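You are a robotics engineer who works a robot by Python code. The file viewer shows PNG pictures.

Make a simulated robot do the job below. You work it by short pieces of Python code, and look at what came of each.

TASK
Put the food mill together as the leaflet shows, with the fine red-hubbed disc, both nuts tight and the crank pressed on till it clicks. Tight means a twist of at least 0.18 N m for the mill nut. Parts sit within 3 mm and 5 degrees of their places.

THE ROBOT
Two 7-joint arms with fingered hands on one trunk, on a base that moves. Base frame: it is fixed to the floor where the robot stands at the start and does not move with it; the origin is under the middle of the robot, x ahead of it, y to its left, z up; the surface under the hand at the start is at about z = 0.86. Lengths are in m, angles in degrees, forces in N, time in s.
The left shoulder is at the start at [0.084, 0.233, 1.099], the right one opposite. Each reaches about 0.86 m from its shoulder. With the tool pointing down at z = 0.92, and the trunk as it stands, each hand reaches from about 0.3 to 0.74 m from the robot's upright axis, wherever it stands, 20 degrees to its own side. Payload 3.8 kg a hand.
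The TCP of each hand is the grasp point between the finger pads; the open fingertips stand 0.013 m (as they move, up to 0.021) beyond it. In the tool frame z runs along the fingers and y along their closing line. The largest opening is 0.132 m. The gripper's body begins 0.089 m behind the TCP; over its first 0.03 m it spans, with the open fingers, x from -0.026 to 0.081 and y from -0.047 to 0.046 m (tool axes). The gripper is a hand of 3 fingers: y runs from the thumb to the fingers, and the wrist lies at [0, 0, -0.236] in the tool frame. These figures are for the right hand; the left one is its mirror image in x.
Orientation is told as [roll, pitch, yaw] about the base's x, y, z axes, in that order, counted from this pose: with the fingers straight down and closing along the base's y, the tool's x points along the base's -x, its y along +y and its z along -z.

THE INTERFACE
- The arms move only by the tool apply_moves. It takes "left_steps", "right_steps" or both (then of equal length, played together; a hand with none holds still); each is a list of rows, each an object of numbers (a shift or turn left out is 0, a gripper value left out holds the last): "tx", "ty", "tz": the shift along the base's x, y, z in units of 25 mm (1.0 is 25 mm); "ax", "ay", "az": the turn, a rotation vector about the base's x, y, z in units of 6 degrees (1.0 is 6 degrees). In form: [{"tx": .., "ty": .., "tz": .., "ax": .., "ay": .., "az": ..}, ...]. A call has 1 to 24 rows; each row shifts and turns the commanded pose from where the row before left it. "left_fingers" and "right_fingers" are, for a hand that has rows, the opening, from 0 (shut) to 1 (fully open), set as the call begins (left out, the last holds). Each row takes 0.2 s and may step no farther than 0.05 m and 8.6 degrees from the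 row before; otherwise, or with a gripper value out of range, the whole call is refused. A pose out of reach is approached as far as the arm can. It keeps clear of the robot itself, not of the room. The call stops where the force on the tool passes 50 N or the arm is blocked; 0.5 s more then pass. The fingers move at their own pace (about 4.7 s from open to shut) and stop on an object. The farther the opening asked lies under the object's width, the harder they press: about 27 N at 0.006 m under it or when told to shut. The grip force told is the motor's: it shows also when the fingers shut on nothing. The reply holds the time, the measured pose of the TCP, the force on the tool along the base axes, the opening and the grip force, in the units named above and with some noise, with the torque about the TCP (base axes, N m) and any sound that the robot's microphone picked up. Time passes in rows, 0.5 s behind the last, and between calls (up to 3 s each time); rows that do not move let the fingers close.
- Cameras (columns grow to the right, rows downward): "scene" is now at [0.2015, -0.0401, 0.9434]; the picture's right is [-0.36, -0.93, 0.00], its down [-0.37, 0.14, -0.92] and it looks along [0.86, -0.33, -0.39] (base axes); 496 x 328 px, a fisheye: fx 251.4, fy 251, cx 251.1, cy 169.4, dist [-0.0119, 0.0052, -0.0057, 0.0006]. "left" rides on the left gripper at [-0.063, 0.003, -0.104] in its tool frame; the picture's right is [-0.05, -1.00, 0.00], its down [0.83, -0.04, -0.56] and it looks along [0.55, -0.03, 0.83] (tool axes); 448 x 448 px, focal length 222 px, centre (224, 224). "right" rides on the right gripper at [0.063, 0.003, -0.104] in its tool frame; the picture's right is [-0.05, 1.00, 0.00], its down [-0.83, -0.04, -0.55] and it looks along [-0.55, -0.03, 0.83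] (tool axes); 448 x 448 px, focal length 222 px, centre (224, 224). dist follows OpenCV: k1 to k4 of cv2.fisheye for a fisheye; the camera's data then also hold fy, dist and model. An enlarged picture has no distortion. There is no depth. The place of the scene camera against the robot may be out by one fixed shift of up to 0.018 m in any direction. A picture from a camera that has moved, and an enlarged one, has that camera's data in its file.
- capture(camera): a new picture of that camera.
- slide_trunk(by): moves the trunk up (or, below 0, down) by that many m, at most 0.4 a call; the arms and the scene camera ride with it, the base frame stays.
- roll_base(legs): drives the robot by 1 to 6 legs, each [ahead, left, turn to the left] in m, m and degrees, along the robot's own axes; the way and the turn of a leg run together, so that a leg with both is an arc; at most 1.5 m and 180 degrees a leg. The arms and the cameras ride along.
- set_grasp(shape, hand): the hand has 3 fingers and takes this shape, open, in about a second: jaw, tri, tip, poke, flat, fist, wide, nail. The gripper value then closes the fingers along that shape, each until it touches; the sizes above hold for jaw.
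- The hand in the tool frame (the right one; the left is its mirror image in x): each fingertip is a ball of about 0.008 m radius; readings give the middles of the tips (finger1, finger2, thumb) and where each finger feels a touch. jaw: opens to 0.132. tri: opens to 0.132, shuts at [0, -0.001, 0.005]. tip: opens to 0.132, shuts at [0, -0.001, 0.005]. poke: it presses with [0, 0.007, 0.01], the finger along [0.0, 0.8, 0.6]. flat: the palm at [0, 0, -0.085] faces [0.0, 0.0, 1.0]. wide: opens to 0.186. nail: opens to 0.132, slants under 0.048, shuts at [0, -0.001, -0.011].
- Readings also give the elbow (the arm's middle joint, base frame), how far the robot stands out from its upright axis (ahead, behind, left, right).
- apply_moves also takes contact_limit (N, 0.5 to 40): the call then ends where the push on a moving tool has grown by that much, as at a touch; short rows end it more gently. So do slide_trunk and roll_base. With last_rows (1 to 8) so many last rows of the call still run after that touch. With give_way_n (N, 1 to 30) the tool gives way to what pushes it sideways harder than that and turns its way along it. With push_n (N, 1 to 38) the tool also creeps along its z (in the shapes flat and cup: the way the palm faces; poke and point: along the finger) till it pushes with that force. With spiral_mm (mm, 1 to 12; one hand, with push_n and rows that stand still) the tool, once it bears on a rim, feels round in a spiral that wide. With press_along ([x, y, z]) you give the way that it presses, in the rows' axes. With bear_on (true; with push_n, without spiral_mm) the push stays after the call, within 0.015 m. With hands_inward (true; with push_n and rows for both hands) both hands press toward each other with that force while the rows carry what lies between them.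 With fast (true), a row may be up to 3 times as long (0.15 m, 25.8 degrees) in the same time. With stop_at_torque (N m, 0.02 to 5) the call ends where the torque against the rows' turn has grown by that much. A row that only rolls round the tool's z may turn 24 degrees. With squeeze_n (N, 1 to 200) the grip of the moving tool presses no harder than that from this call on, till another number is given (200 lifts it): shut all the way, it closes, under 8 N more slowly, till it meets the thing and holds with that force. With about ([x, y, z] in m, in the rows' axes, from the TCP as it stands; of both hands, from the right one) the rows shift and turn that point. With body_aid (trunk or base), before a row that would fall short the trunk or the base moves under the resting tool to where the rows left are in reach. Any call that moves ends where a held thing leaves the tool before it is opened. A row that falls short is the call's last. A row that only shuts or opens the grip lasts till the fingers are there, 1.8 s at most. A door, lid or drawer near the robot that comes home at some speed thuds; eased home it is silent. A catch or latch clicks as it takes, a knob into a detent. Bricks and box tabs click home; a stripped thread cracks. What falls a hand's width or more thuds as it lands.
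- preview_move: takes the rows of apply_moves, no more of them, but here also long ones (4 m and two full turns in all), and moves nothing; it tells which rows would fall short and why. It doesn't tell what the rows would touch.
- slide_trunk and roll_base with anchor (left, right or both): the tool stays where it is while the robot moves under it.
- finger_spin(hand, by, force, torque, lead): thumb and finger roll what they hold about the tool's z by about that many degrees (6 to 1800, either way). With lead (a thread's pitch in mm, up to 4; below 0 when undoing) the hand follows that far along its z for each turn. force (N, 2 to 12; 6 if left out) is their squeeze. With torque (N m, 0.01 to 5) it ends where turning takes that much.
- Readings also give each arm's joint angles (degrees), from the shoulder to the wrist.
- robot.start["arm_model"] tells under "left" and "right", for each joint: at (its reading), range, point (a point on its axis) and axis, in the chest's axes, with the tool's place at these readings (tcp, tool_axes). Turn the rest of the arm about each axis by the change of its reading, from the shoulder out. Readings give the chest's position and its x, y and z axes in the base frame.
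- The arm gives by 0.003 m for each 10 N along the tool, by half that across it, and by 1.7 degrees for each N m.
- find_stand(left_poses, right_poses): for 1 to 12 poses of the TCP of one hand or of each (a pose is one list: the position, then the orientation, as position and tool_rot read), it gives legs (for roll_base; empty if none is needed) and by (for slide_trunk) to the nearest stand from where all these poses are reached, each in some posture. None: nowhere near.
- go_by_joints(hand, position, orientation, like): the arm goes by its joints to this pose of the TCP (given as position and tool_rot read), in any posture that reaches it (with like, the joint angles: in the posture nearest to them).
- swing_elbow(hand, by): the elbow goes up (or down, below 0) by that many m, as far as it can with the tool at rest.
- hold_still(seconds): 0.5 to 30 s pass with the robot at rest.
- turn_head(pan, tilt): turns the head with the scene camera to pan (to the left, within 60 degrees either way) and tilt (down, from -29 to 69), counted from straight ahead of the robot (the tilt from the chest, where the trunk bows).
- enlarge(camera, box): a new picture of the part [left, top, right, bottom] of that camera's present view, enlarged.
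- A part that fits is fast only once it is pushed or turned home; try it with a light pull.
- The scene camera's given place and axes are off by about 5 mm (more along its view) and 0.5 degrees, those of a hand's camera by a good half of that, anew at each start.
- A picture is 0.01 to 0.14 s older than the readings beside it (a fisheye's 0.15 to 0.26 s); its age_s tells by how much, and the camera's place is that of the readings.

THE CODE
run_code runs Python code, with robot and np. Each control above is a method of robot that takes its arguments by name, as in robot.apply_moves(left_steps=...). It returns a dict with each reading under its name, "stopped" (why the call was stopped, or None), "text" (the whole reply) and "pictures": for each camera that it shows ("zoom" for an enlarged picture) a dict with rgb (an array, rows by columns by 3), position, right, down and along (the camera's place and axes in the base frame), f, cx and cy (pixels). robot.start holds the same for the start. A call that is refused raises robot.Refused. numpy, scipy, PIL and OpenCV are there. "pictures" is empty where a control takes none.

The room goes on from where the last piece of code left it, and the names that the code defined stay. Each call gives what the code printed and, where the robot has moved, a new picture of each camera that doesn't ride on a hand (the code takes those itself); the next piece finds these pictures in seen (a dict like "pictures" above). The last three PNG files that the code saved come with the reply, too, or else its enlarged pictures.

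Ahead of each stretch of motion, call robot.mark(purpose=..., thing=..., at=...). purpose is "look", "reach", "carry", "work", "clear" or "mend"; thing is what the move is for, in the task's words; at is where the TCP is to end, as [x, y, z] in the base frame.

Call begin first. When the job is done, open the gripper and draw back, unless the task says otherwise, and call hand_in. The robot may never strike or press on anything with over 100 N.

Request:
begin()

```text
The code runs in /workdir/runs/start0.
t: 0.0
left_position: [0.5064, -0.0054, 0.9872]
left_tool_rot: [-0.1, 0.0, 0.1]
left_force: [0.4, 0.2, -0.4]
left_wrist_torque: [-0.02, 0.03, 0.02]
left_gripper_width: 0.1321
left_finger_force: 0.0
left_shape: jaw
left_fingertips: [[-0.0118, 0.0733, 0.0047], [0.0121, 0.0741, 0.0051], [0.0002, -0.0745, 0.0044]]
left_joint angles: [128.0, 40.0, -76.5, 83.8, -74.2, 94.8, -17.1]
left_elbow: [0.3926, 0.2705, 1.1932]
right_position: [0.2689, -0.3475, 1.2407]
right_tool_rot: [0.1, -0.1, 0.0]
right_force: [-0.1, -0.3, -0.9]
right_wrist_torque: [0.0, -0.01, 0.0]
right_gripper_width: 0.1318
right_finger_force: 0.0
right_shape: jaw
right_fingertips: [[0.0115, 0.0741, 0.0056], [-0.0118, 0.075, 0.0053], [-0.0003, -0.0749, 0.0035]]
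right_joint angles: [56.3, 145.1, 4.5, 96.9, -30.4, 115.1, 114.6]
right_elbow: [0.0305, -0.4401, 1.3264]
trunk travel left (down, up): [-0.386, 0.095]
robot x, y, heading: [0.0039, -0.0021, 0.2]
stands out: [0.594, 0.28, 0.329, 0.519]
chest position: [0.0376, -0.0002, 1.0863]
chest axes: [[0.9025, 0.0, -0.4306], [0.0, 1.0, 0.0], [0.4306, 0.0, 0.9025]]
head pan, tilt: [-20.9, 23.2]
at 0 s; pictures: scene
```

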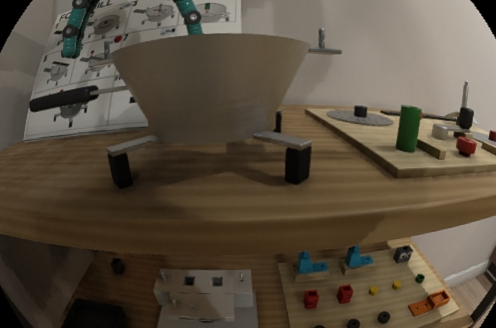

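```python
from PIL import Image
import json
print(robot.start.keys())
print(robot.start['text'])
print(robot.start['arm_model'])
def save(p,name,scale=1):
    im=Image.fromarray(np.asarray(p['rgb']).astype(np.uint8))
    if scale!=1: im=im.resize((int(im.width*scale),int(im.height*scale)),Image.LANCZOS)
    im.save(name)
def info(p):
    return {k:(np.round(v,4).tolist() if not isinstance(v,str) else v) for k,v in p.items() if k!='rgb'}
P={}
for c in ['scene','left','right']:
    r=robot.capture(camera=c)
    p=r['pictures'][c]; P[c]=p
    print(c,info(p)); save(p,c+'.png',2)
```

```text
dict_keys(['stopped', 'text', 't', 'left_position', 'left_tool_rot', 'left_force', 'left_wrist_torque', 'left_gripper_width', 'left_finger_force', 'left_shape', 'left_fingertips', 'left_joint angles', 'left_elbow', 'right_position', 'right_tool_rot', 'right_force', 'right_wrist_torque', 'right_gripper_width', 'right_finger_force', 'right_shape', 'right_fingertips', 'right_joint angles', 'right_elbow', 'trunk travel left (down, up)', 'robot x, y, heading', 'stands out', 'chest position', 'chest axes', 'head pan, tilt', 'pictures', 'arm_model'])
t: 0.0
left_position: [0.5064, -0.0054, 0.9872]
left_tool_rot: [-0.1, 0.0, 0.1]
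left_force: [0.4, 0.2, -0.4]
left_wrist_torque: [-0.02, 0.03, 0.02]
left_gripper_width: 0.1321
left_finger_force: 0.0
left_shape: jaw
left_fingertips: [[-0.0118, 0.0733, 0.0047], [0.0121, 0.0741, 0.0051], [0.0002, -0.0745, 0.0044]]
left_joint angles: [128.0, 40.0, -76.5, 83.8, -74.2, 94.8, -17.1]
left_elbow: [0.3926, 0.2705, 1.1932]
right_position: [0.2689, -0.3475, 1.2407]
right_tool_rot: [0.1, -0.1, 0.0]
right_force: [-0.1, -0.3, -0.9]
right_wrist_torque: [0.0, -0.01, 0.0]
right_gripper_width: 0.1318
right_finger_force: 0.0
right_shape: jaw
right_fingertips: [[0.0115, 0.0741, 0.0056], [-0.0118, 0.075, 0.0053], [-0.0003, -0.0749, 0.0035]]
right_joint angles: [56.3, 145.1, 4.5, 96.9, -30.4, 115.1, 114.6]
right_elbow: [0.0305, -0.4401, 1.3264]
trunk travel left (down, up): [-0.386, 0.095]
robot x, y, heading: [0.0039, -0.0021, 0.2]
stands out: [0.594, 0.28, 0.329, 0.519]
chest position: [0.0376, -0.0002, 1.0863]
chest axes: [[0.9025, 0.0, -0.4306], [0.0, 1.0, 0.0], [0.4306, 0.0, 0.9025]]
head pan, tilt: [-20.9, 23.2]
{'left': {'at': [127.95, 39.96, -76.47, 83.82, -74.16, 94.77, -17.09], 'range': [[-66.0, 170.0], [-23.0, 147.0], [-147.0, 147.0], [2.0, 144.0], [-164.0, 164.0], [-115.0, 115.0], [-172.0, 172.0]], 'point': [[0.02, 0.1739, 0.0], [0.0361, 0.2332, 0.0315], [0.1064, 0.2527, 0.0949], [0.275, 0.2694, 0.2469], [0.3178, 0.1878, 0.2851], [0.3644, -0.0048, 0.326], [0.3881, -0.0049, 0.2763]], 'axis': [[0.0, -0.9553, -0.2955], [-0.615, -0.233, 0.7533], [-0.727, -0.2022, -0.6561], [0.6694, 0.0041, -0.7429], [-0.2302, 0.9519, -0.2022], [0.8623, 0.2959, 0.411], [-0.4303, 0.0002, 0.9027]], 'slides': [False, False, False, False, False, False, False], 'tcp': [0.4661, -0.0049, 0.1126], 'tool_axes': [[-0.9027, -0.0021, -0.4303], [-0.0018, 1.0, -0.0011], [0.4303, -0.0002, -0.9027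]]}, 'right': {'at': [56.28, 145.14, 4.52, 96.89, -30.37, 115.1, 114.58], 'range': [[-66.0, 170.0], [-23.0, 147.0], [-147.0, 147.0], [2.0, 144.0], [-164.0, 164.0], [-115.0, 115.0], [-172.0, 172.0]], 'point': [[0.02, -0.1739, 0.0], [0.037, -0.2402, 0.0087], [-0.0125, -0.3033, 0.0628], [-0.1131, -0.4416, 0.2129], [-0.0731, -0.4238, 0.3025], [0.0401, -0.3474, 0.4518], [0.0639, -0.3474, 0.4022]], 'axis': [[0.0, -0.9553, 0.2955], [-0.5551, -0.2458, -0.7946], [-0.5116, -0.6524, 0.5592], [-0.6976, 0.6953, 0.173], [0.5594, 0.3776, 0.7379], [-0.3755, 0.9091, -0.1805], [0.4319, -0.0007, -0.9019]], 'slides': [False, False, False, False, False, False, False], 'tcp': [0.1422, -0.3475, 0.2386], 'tool_axes': [[-0.9019, -0.0007, -0.4319], [-0.0003, 1.0, -0.0009], [0.4319, -0.0007, -0.9019]]}}
scene {'position': [0.2015, -0.0401, 0.9434], 'right': [-0.3567, -0.9342, 0.0], 'down': [-0.3679, 0.1405, -0.9192], 'along': [0.8587, -0.3279, -0.3938], 'f': 251.4, 'cx': 251.1, 'cy': 169.4, 'fy': 251.0, 'dist': [-0.0119, 0.0052, -0.0057, 0.0006], 'model': 'fisheye', 'age_s': 0.203}
left {'position': [0.5702, -0.0009, 1.0902], 'right': [0.0558, -0.9984, -0.0009], 'down': [-0.8295, -0.0469, 0.5565], 'along': [-0.5557, -0.0303, -0.8308], 'f': 222.1, 'cx': 224.0, 'cy': 224.0, 'age_s': 0.038}
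right {'position': [0.2064, -0.3433, 1.3439], 'right': [0.0516, 0.9987, -0.0021], 'down': [0.8294, -0.0416, 0.5571], 'along': [0.5563, -0.0304, -0.8305], 'f': 222.1, 'cx': 224.0, 'cy': 224.0, 'age_s': 0.02}
at 0 s; pictures: scene.png, left.png, right.png
```

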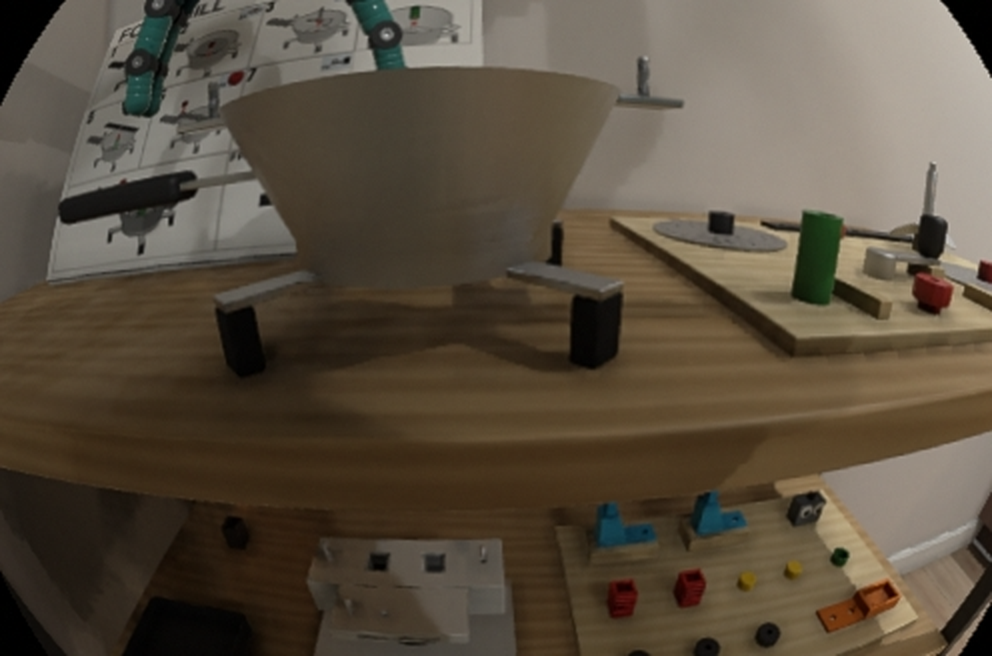

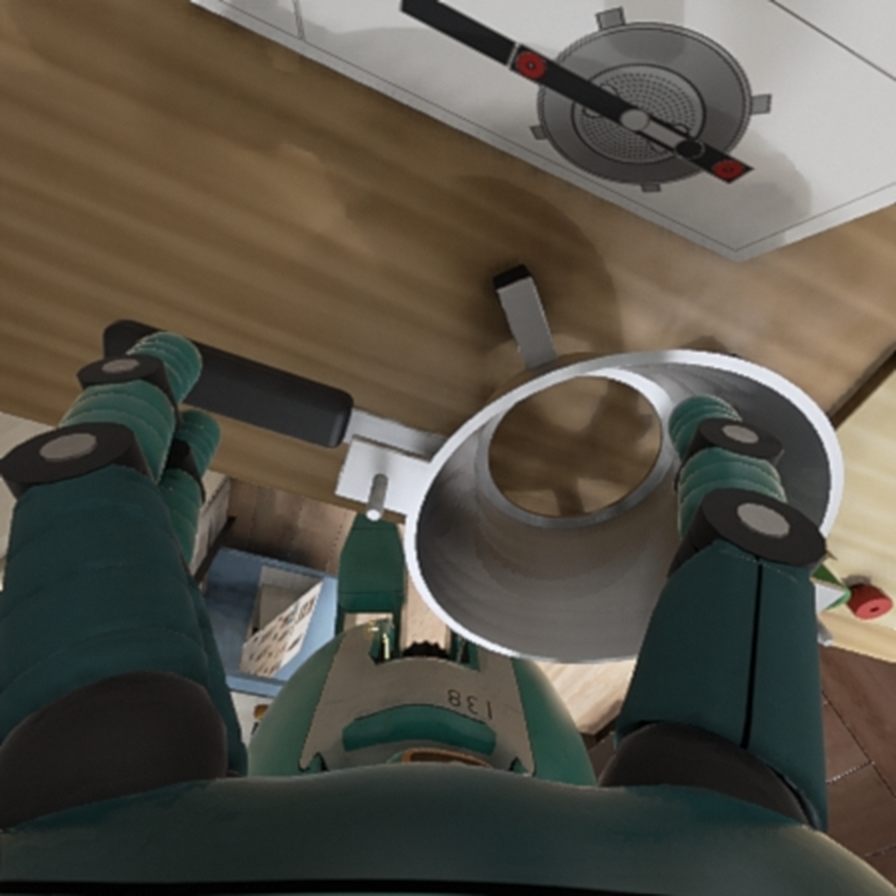

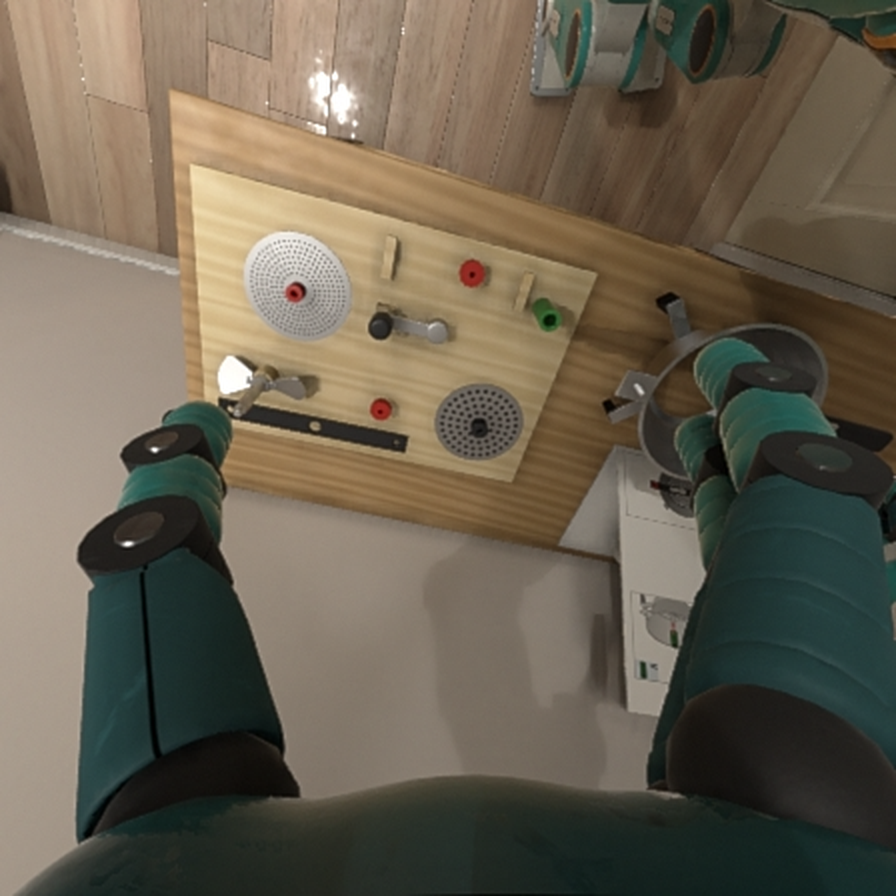

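```python
def zoom(cam,box,name,scale=1):
    r=robot.enlarge(camera=cam,box=box); p=r['pictures']['zoom']; print(name,np.shape(p['rgb']),info(p)); save(p,name,scale); return p
Z1=zoom('scene',[15,0,145,145],'z1.png',2)
Z2=zoom('scene',[120,0,250,60],'z2.png',2)
Z3=zoom('right',[85,65,305,255],'z3.png',2)
```

```text
z1.png (496, 496, 3) {'position': [0.2015, -0.0401, 0.9434], 'right': [-0.3567, -0.9342, 0.0], 'down': [-0.3679, 0.1405, -0.9192], 'along': [0.8587, -0.3279, -0.3938], 'f': 243.1, 'cx': 521.1, 'cy': 521.1, 'age_s': 0.203}
z2.png (496, 496, 3) {'position': [0.2015, -0.0401, 0.9434], 'right': [-0.3567, -0.9342, 0.0], 'down': [-0.3679, 0.1405, -0.9192], 'along': [0.8587, -0.3279, -0.3938], 'f': 703.2, 'cx': 499.1, 'cy': 735.1, 'age_s': 0.203}
z3.png (448, 448, 3) {'position': [0.2064, -0.3433, 1.3439], 'right': [0.0516, 0.9987, -0.0021], 'down': [0.8294, -0.0416, 0.5571], 'along': [0.5563, -0.0304, -0.8305], 'f': 452.3, 'cx': 283.1, 'cy': 354.3, 'age_s': 0.02}
at 0 s; pictures: z1.png, z2.png, z3.png
```

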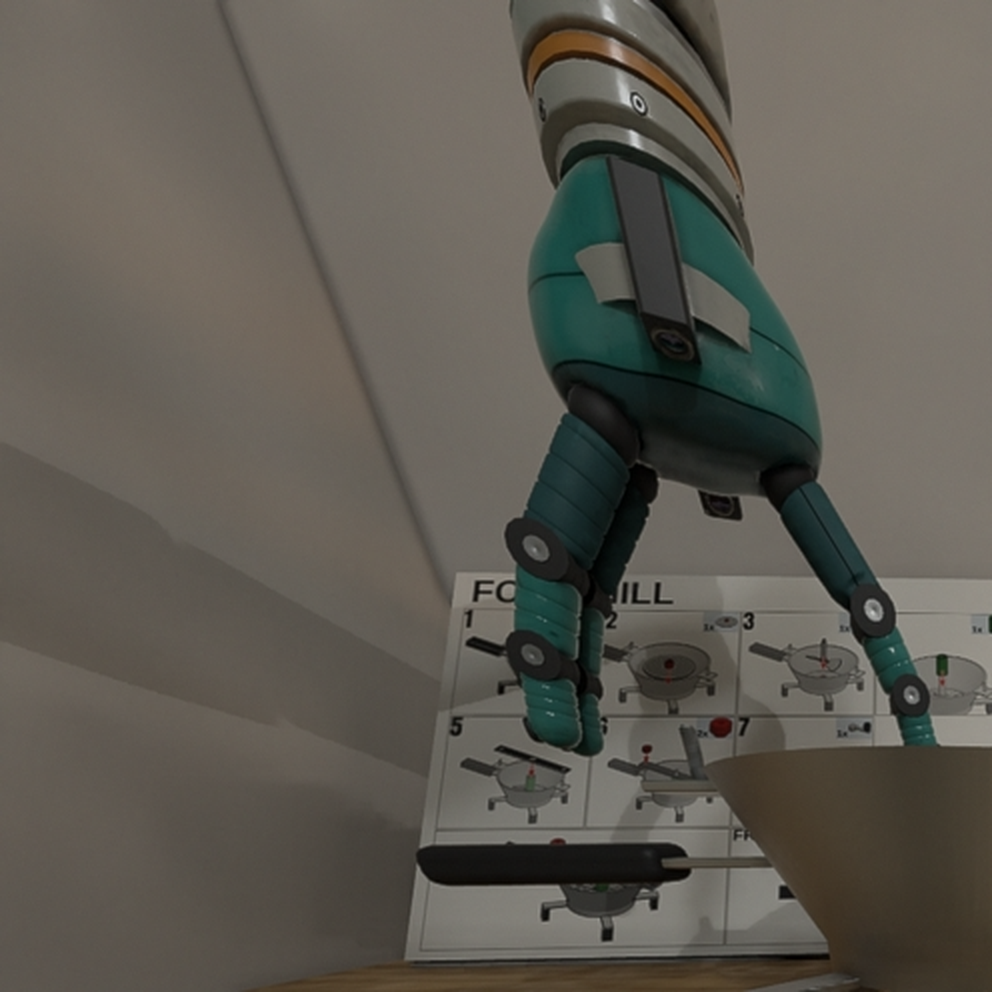

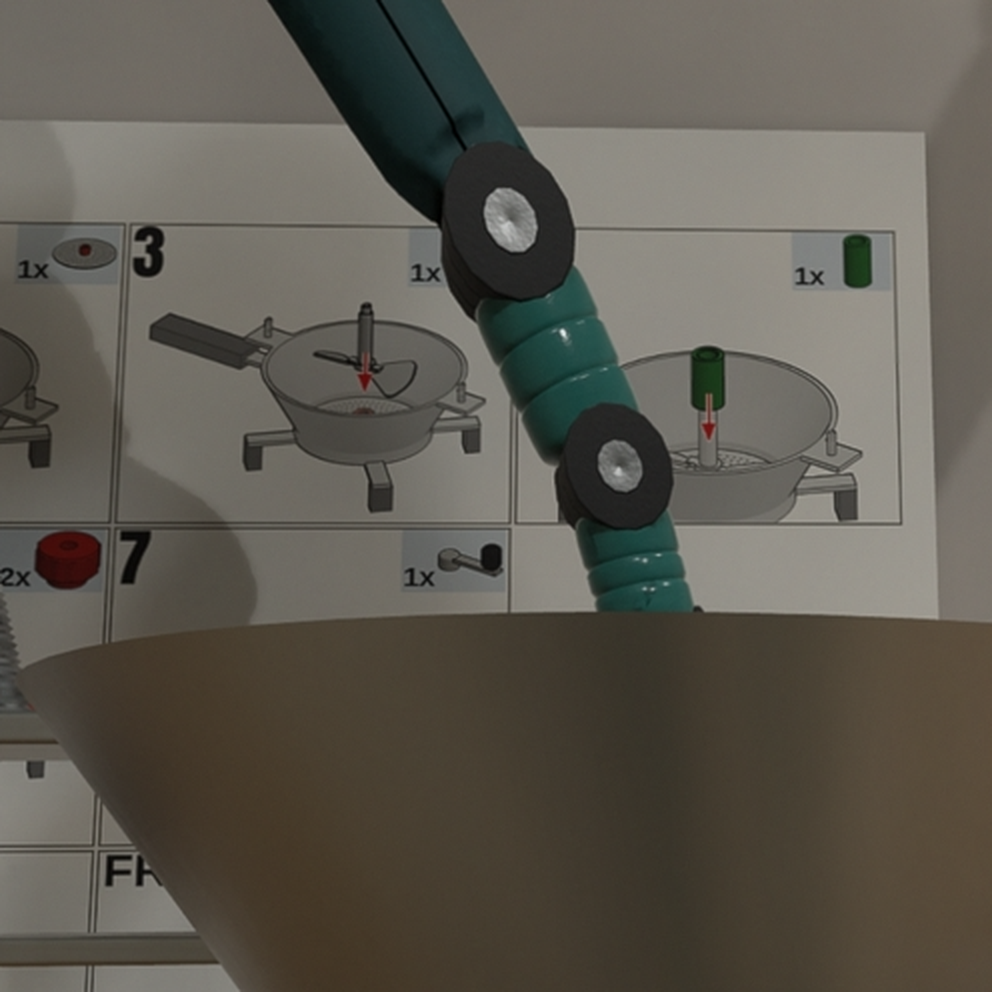

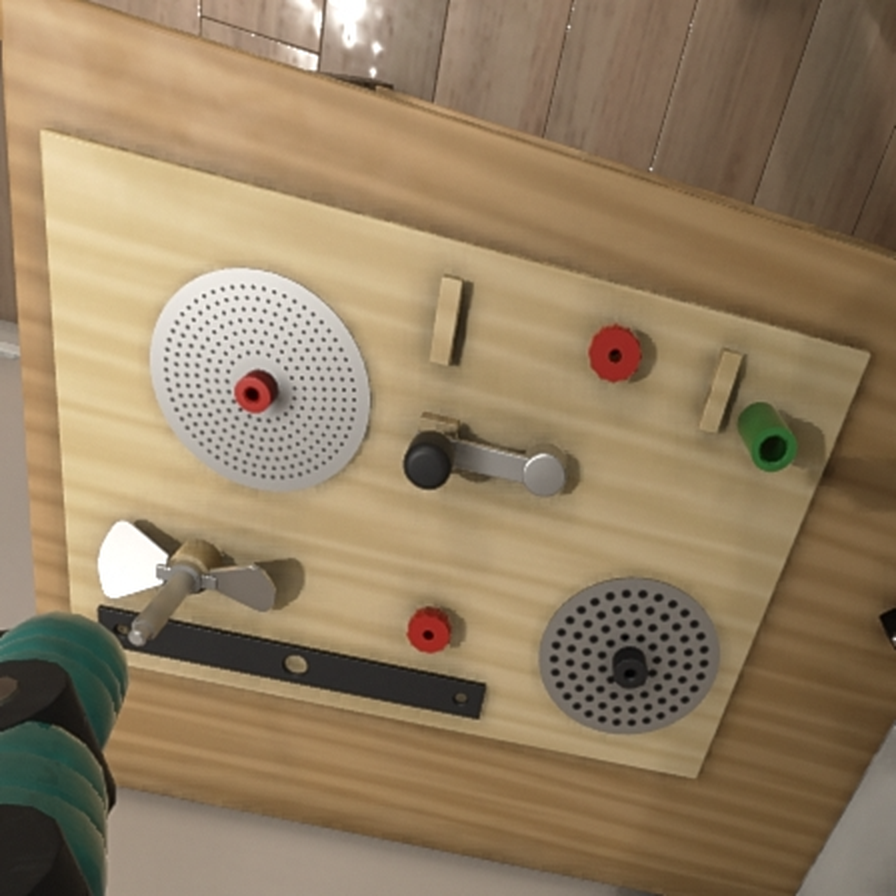

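```python
Z1=zoom('scene',[35,45,100,105],'z1.png',2)
Z2=zoom('scene',[75,5,135,80],'z2.png',2)
Z3=zoom('left',[180,0,448,140],'z3.png',2)
```

```text
z1.png (496, 496, 3) {'position': [0.2015, -0.0401, 0.9434], 'right': [-0.3567, -0.9342, 0.0], 'down': [-0.3679, 0.1405, -0.9192], 'along': [0.8587, -0.3279, -0.3938], 'f': 759.2, 'cx': 1034.1, 'cy': 660.8, 'age_s': 0.203}
z2.png (496, 496, 3) {'position': [0.2015, -0.0401, 0.9434], 'right': [-0.3567, -0.9342, 0.0], 'down': [-0.3679, 0.1405, -0.9192], 'along': [0.8587, -0.3279, -0.3938], 'f': 838.8, 'cx': 914.7, 'cy': 835.3, 'age_s': 0.203}
z3.png (448, 448, 3) {'position': [0.5702, -0.0009, 1.0902], 'right': [0.0558, -0.9984, -0.0009], 'down': [-0.8295, -0.0469, 0.5565], 'along': [-0.5557, -0.0303, -0.8308], 'f': 371.3, 'cx': 73.6, 'cy': 374.4, 'age_s': 0.038}
at 0 s; pictures: z1.png, z2.png, z3.png
```

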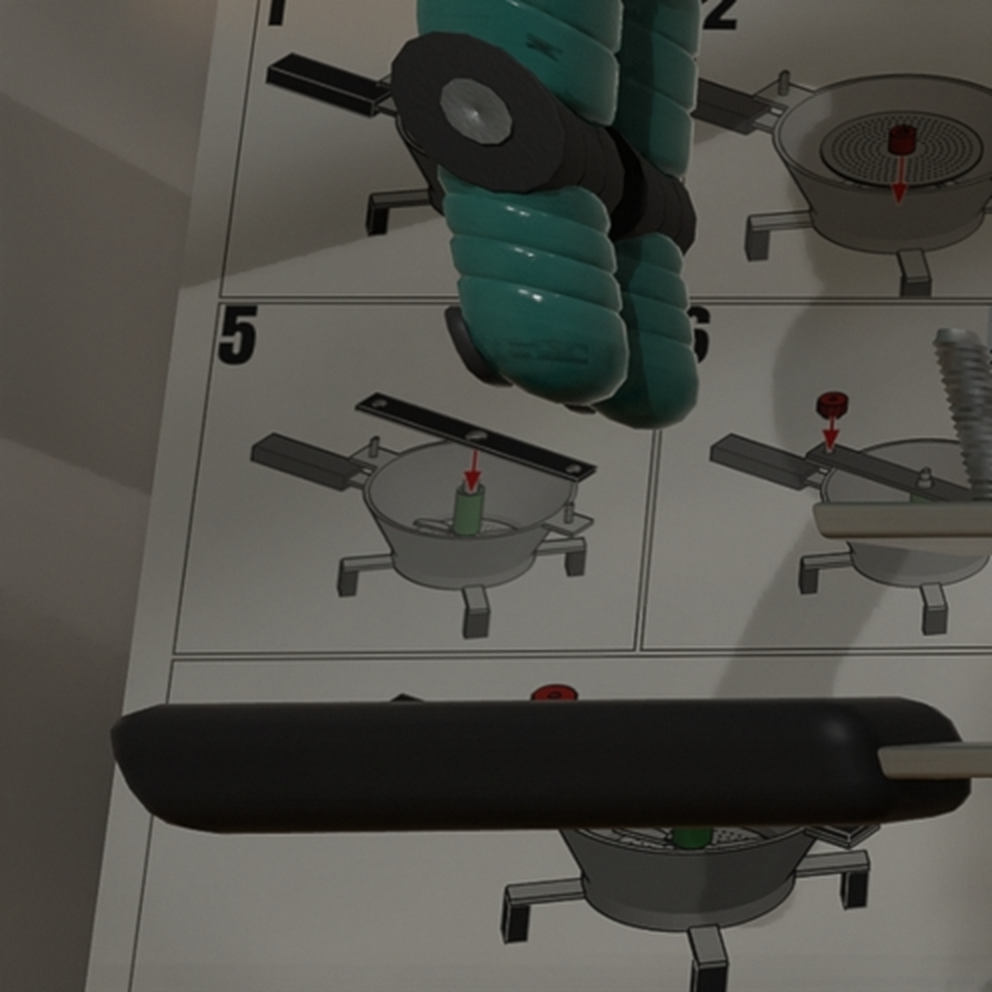

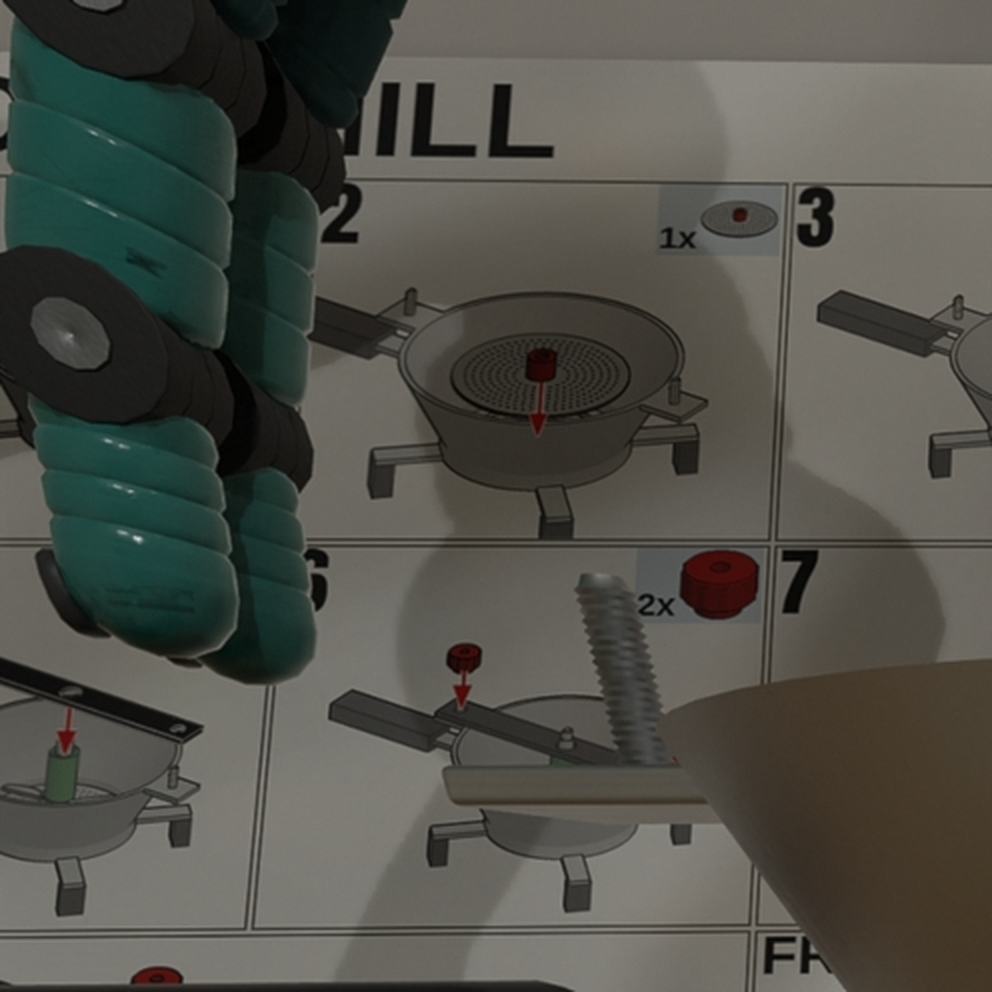

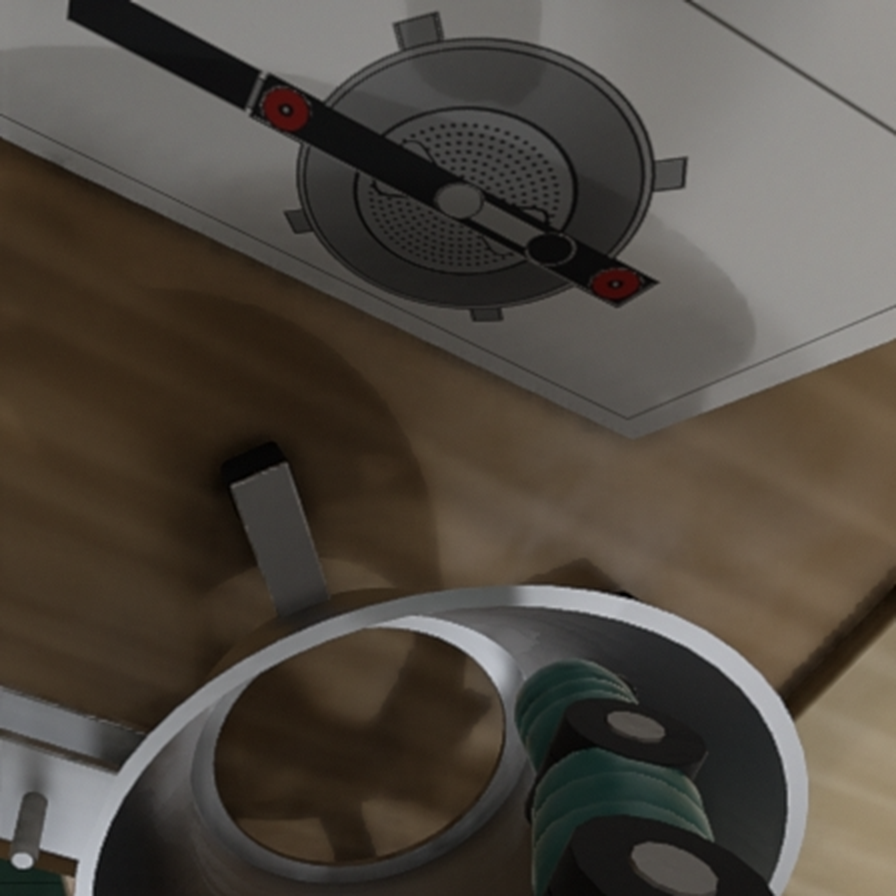

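```python
S1=zoom('scene',[385,70,496,180],'z1.png',2)
S2=zoom('scene',[430,75,496,141],'z2.png',2)
S3=zoom('scene',[290,10,370,90],'z3.png',2)
```

```text
z1.png (496, 496, 3) {'position': [0.2015, -0.0401, 0.9434], 'right': [-0.3567, -0.9342, 0.0], 'down': [-0.3679, 0.1405, -0.9192], 'along': [0.8587, -0.3279, -0.3938], 'f': 456.1, 'cx': -270.4, 'cy': 388.5, 'age_s': 0.203}
z2.png (496, 496, 3) {'position': [0.2015, -0.0401, 0.9434], 'right': [-0.3567, -0.9342, 0.0], 'down': [-0.3679, 0.1405, -0.9192], 'along': [0.8587, -0.3279, -0.3938], 'f': 630.8, 'cx': -551.9, 'cy': 494.0, 'age_s': 0.203}
z3.png (496, 496, 3) {'position': [0.2015, -0.0401, 0.9434], 'right': [-0.3567, -0.9342, 0.0], 'down': [-0.3679, 0.1405, -0.9192], 'along': [0.8587, -0.3279, -0.3938], 'f': 1010.4, 'cx': -143.0, 'cy': 829.8, 'age_s': 0.203}
at 0 s; pictures: z1.png, z2.png, z3.png
```

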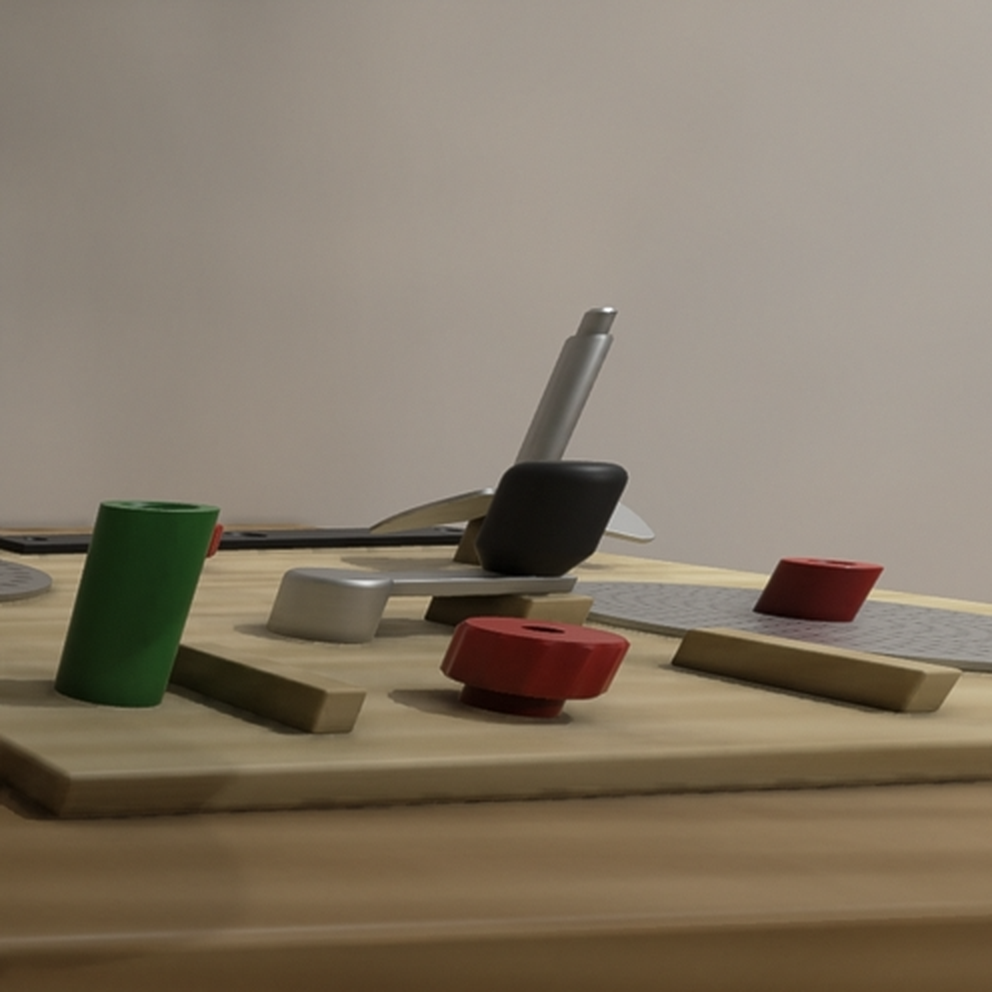

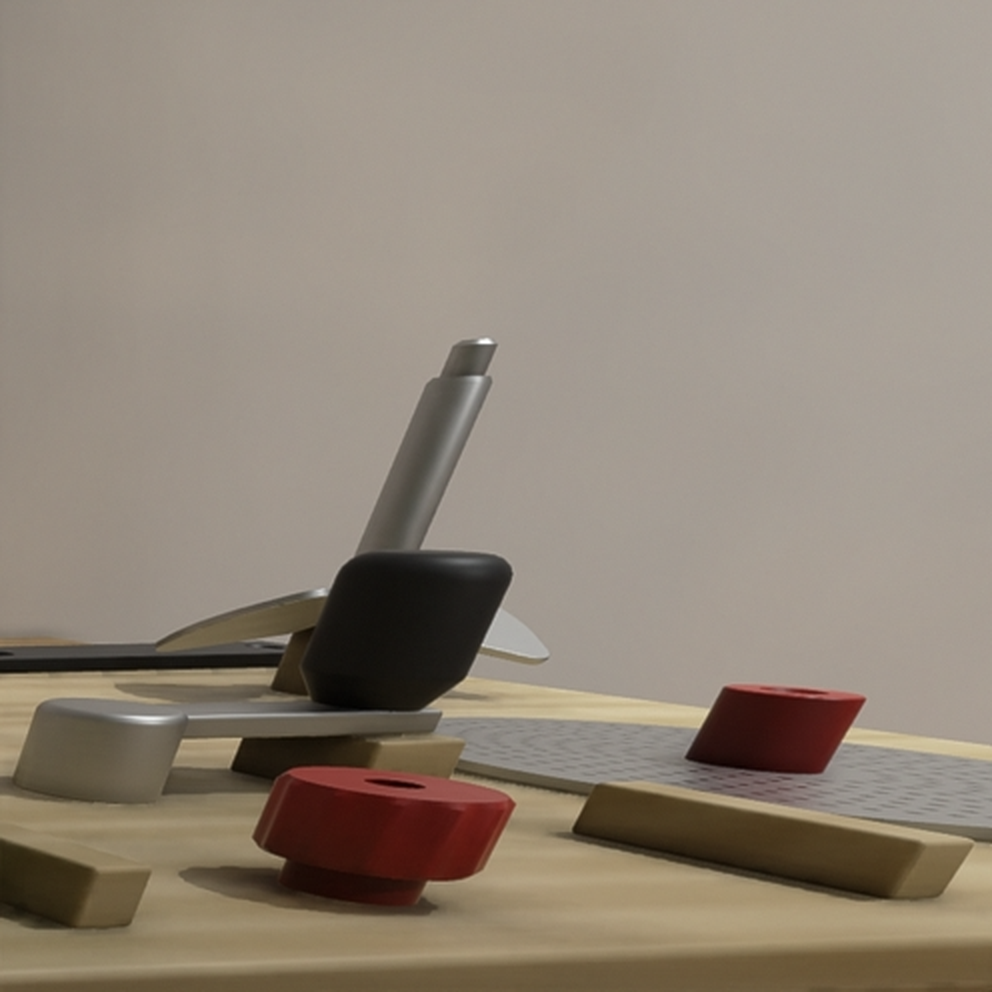

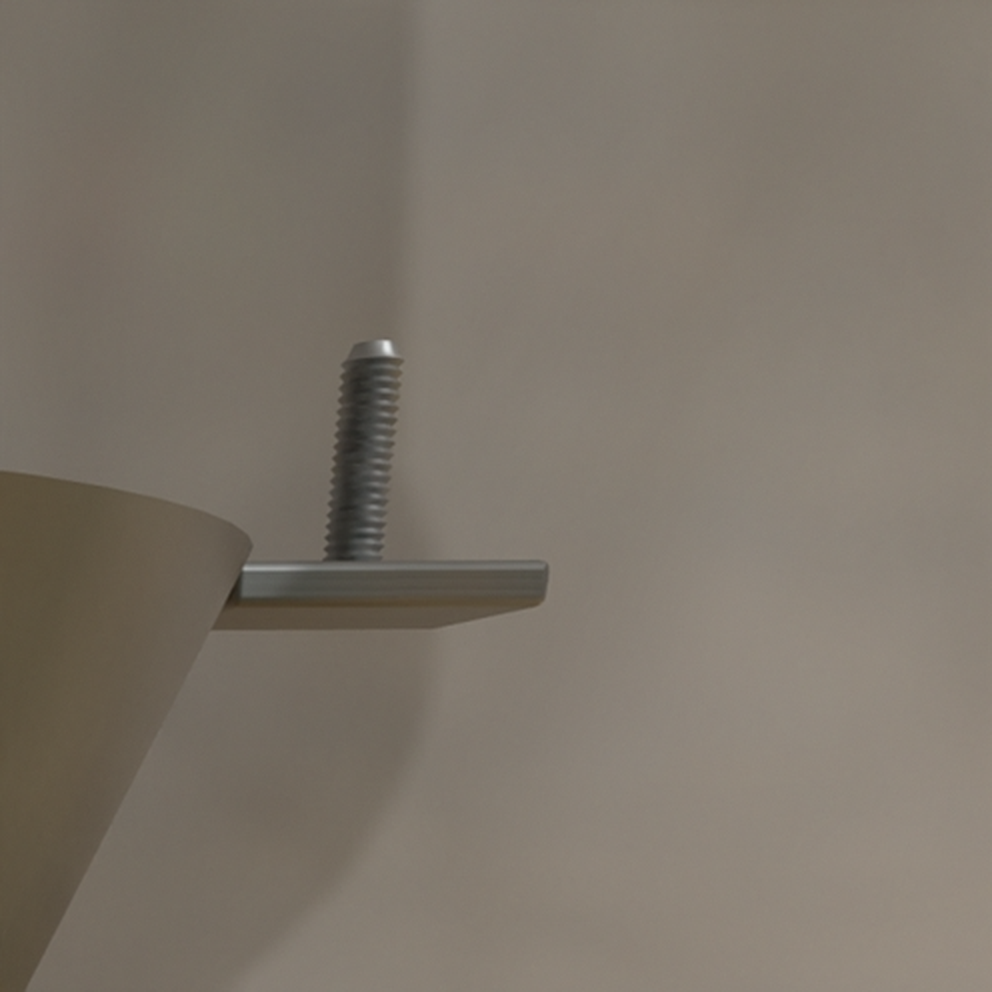

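```python
import cv2
from scipy.spatial.transform import Rotation as Rot
np.set_printoptions(precision=4,suppress=True)
def ray(p,u,v):
    x=(u-p['cx'])/p['f']; y=(v-p['cy'])/p.get('fy',p['f'])
    if p.get('model')=='fisheye':
        K=np.array([[p['f'],0,p['cx']],[0,p['fy'],p['cy']],[0,0,1]])
        x,y=cv2.fisheye.undistortPoints(np.array([[[u,v]]],float),K,np.array(p['dist']))[0,0]
    d=np.array(p['along'])+x*np.array(p['right'])+y*np.array(p['down'])
    return np.array(p['position'],float),d/np.linalg.norm(d)
def atz(p,u,v,z):
    o,d=ray(p,u,v); return o+d*(z-o[2])/d[2]
def proj(p,X):
    X=np.asarray(X,float)-np.array(p['position'])
    z=X@np.array(p['along']); return np.stack([p['cx']+p['f']*(X@np.array(p['right']))/z, p['cy']+p['f']*(X@np.array(p['down']))/z],-1)
def tri(*rs):
    A=np.zeros((3,3));b=np.zeros(3)
    for o,d in rs:
        M=np.eye(3)-np.outer(d,d);A+=M;b+=M@o
    X=np.linalg.solve(A,b)
    return X,np.array([np.linalg.norm(np.cross(X-o,d)) for o,d in rs])
R0=robot.enlarge(camera='right',box=[85,65,305,255])['pictures']['zoom']
pts={'sleeve top':((773,449),(160,506)),'nut1 top':((615,355),(545,629)),'hub top':((252,393),(833,563)),'shaft top':((137,637),(603,309)),'knob top':((428,462),(572,466)),'crank hub top':((545,470),(340,574)),'board corner':((868,352),(72,778))}
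for k,(a,b) in pts.items():
    print(k,*tri(ray(R0,a[0]/2,a[1]/2),ray(S1,b[0]/2,b[1]/2)))
R1=zoom('right',[290,135,430,255],'z1.png',2)
L1=zoom('left',[150,150,448,350],'z2.png',2)
R2=zoom('right',[100,165,215,235],'z3.png',2)
```

```text
sleeve top [ 0.3437 -0.2559  0.9207] [0.004 0.004]
nut1 top [ 0.3027 -0.3275  0.896 ] [0.0041 0.0041]
hub top [ 0.3115 -0.502   0.8973] [0.0034 0.0034]
shaft top [ 0.4027 -0.5583  0.97  ] [0.0031 0.0031]
knob top [ 0.3413 -0.4175  0.924 ] [0.003 0.003]
crank hub top [ 0.3578 -0.364   0.8955] [0.003 0.003]
board corner [ 0.3121 -0.2035  0.8765] [0.0043 0.0043]
z1.png (448, 448, 3) {'position': [0.2064, -0.3433, 1.3439], 'right': [0.0516, 0.9987, -0.0021], 'down': [0.8294, -0.0416, 0.5571], 'along': [0.5563, -0.0304, -0.8305], 'f': 710.7, 'cx': -211.2, 'cy': 316.8, 'age_s': 0.02}
z2.png (448, 448, 3) {'position': [0.5702, -0.0009, 1.0902], 'right': [0.0558, -0.9984, -0.0009], 'down': [-0.8295, -0.0469, 0.5565], 'along': [-0.5557, -0.0303, -0.8308], 'f': 333.9, 'cx': 111.2, 'cy': 184.9, 'age_s': 0.038}
z3.png (448, 448, 3) {'position': [0.2064, -0.3433, 1.3439], 'right': [0.0516, 0.9987, -0.0021], 'down': [0.8294, -0.0416, 0.5571], 'along': [0.5563, -0.0304, -0.8305], 'f': 865.2, 'cx': 483.1, 'cy': 317.5, 'age_s': 0.02}
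at 0 s; pictures: z1.png, z2.png, z3.png
```

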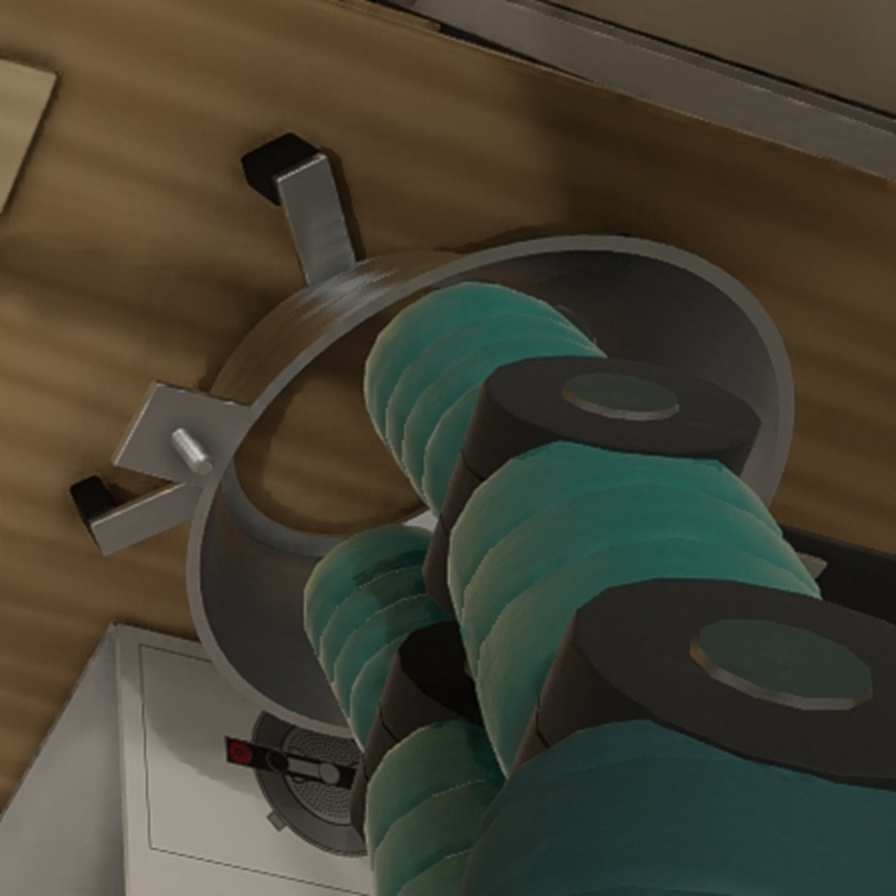

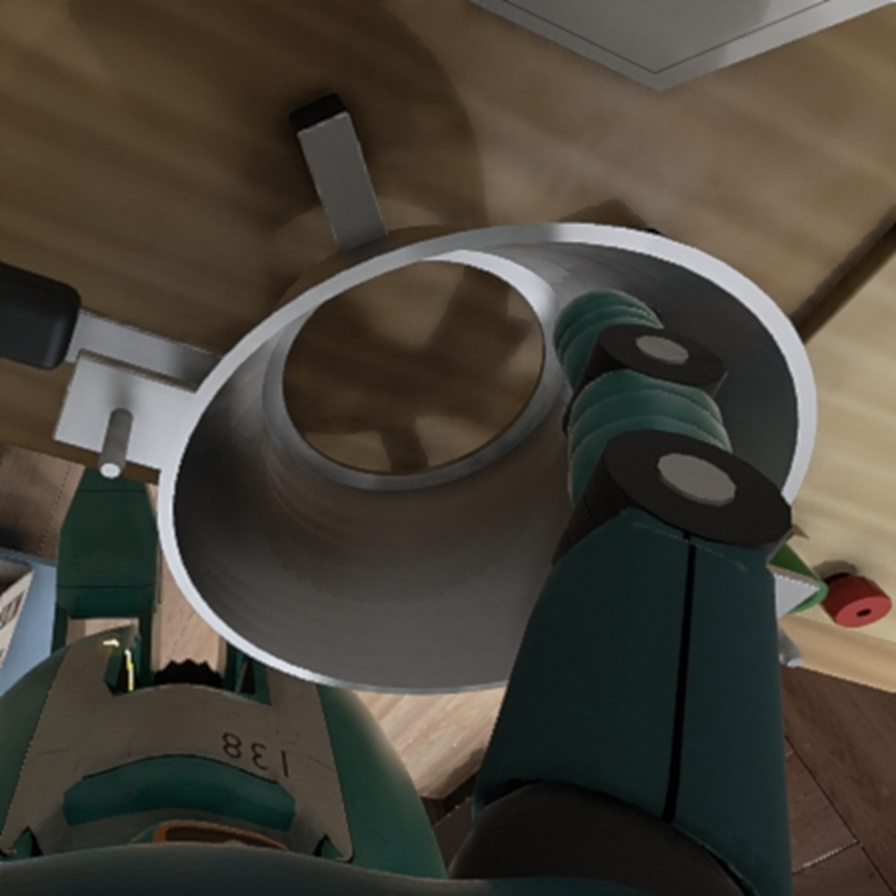

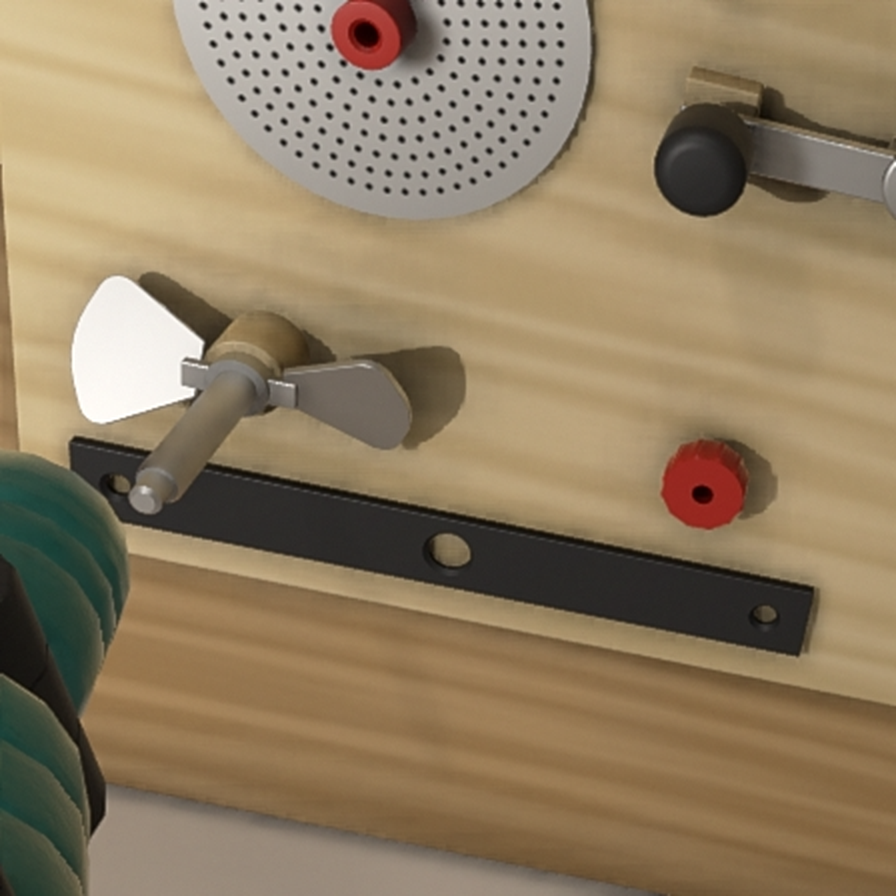

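```python
def mosaic(ps,name,sz=496,cols=2):
    ims=[Image.fromarray(np.asarray(p['rgb'] if isinstance(p,dict) else p).astype(np.uint8)) for p in ps]
    rows=(len(ims)+cols-1)//cols
    M=Image.new('RGB',(cols*500,rows*500))
    for i,im in enumerate(ims): M.paste(im,((i%cols)*500,(i//cols)*500))
    M.save(name)
def Z(cam,box): return robot.enlarge(camera=cam,box=[int(b) for b in box])['pictures']['zoom']
La=Z('left',[155,205,230,280]); Lb=Z('left',[373,260,448,335]); Lc=Z('left',[225,115,300,190]); Ld=Z('left',[330,90,405,165])
mosaic([La,Lb,Lc,Ld],'z1.png')
Sa=Z('scene',[60,25,130,95]); Sb=Z('scene',[245,115,325,195]); Sc=Z('scene',[90,120,170,200]); Ra=Z('right',[290,138,365,213])
mosaic([Sa,Sb,Sc,Ra],'z2.png')
Rl=zoom('right',[280,215,430,365],'z3.png',2)
```

```text
z3.png (448, 448, 3) {'position': [0.2064, -0.3433, 1.3439], 'right': [0.0516, 0.9987, -0.0021], 'down': [0.8294, -0.0416, 0.5571], 'along': [0.5563, -0.0304, -0.8305], 'f': 663.3, 'cx': -167.3, 'cy': 26.9, 'age_s': 0.02}
at 0 s; pictures: z1.png, z2.png, z3.png
```

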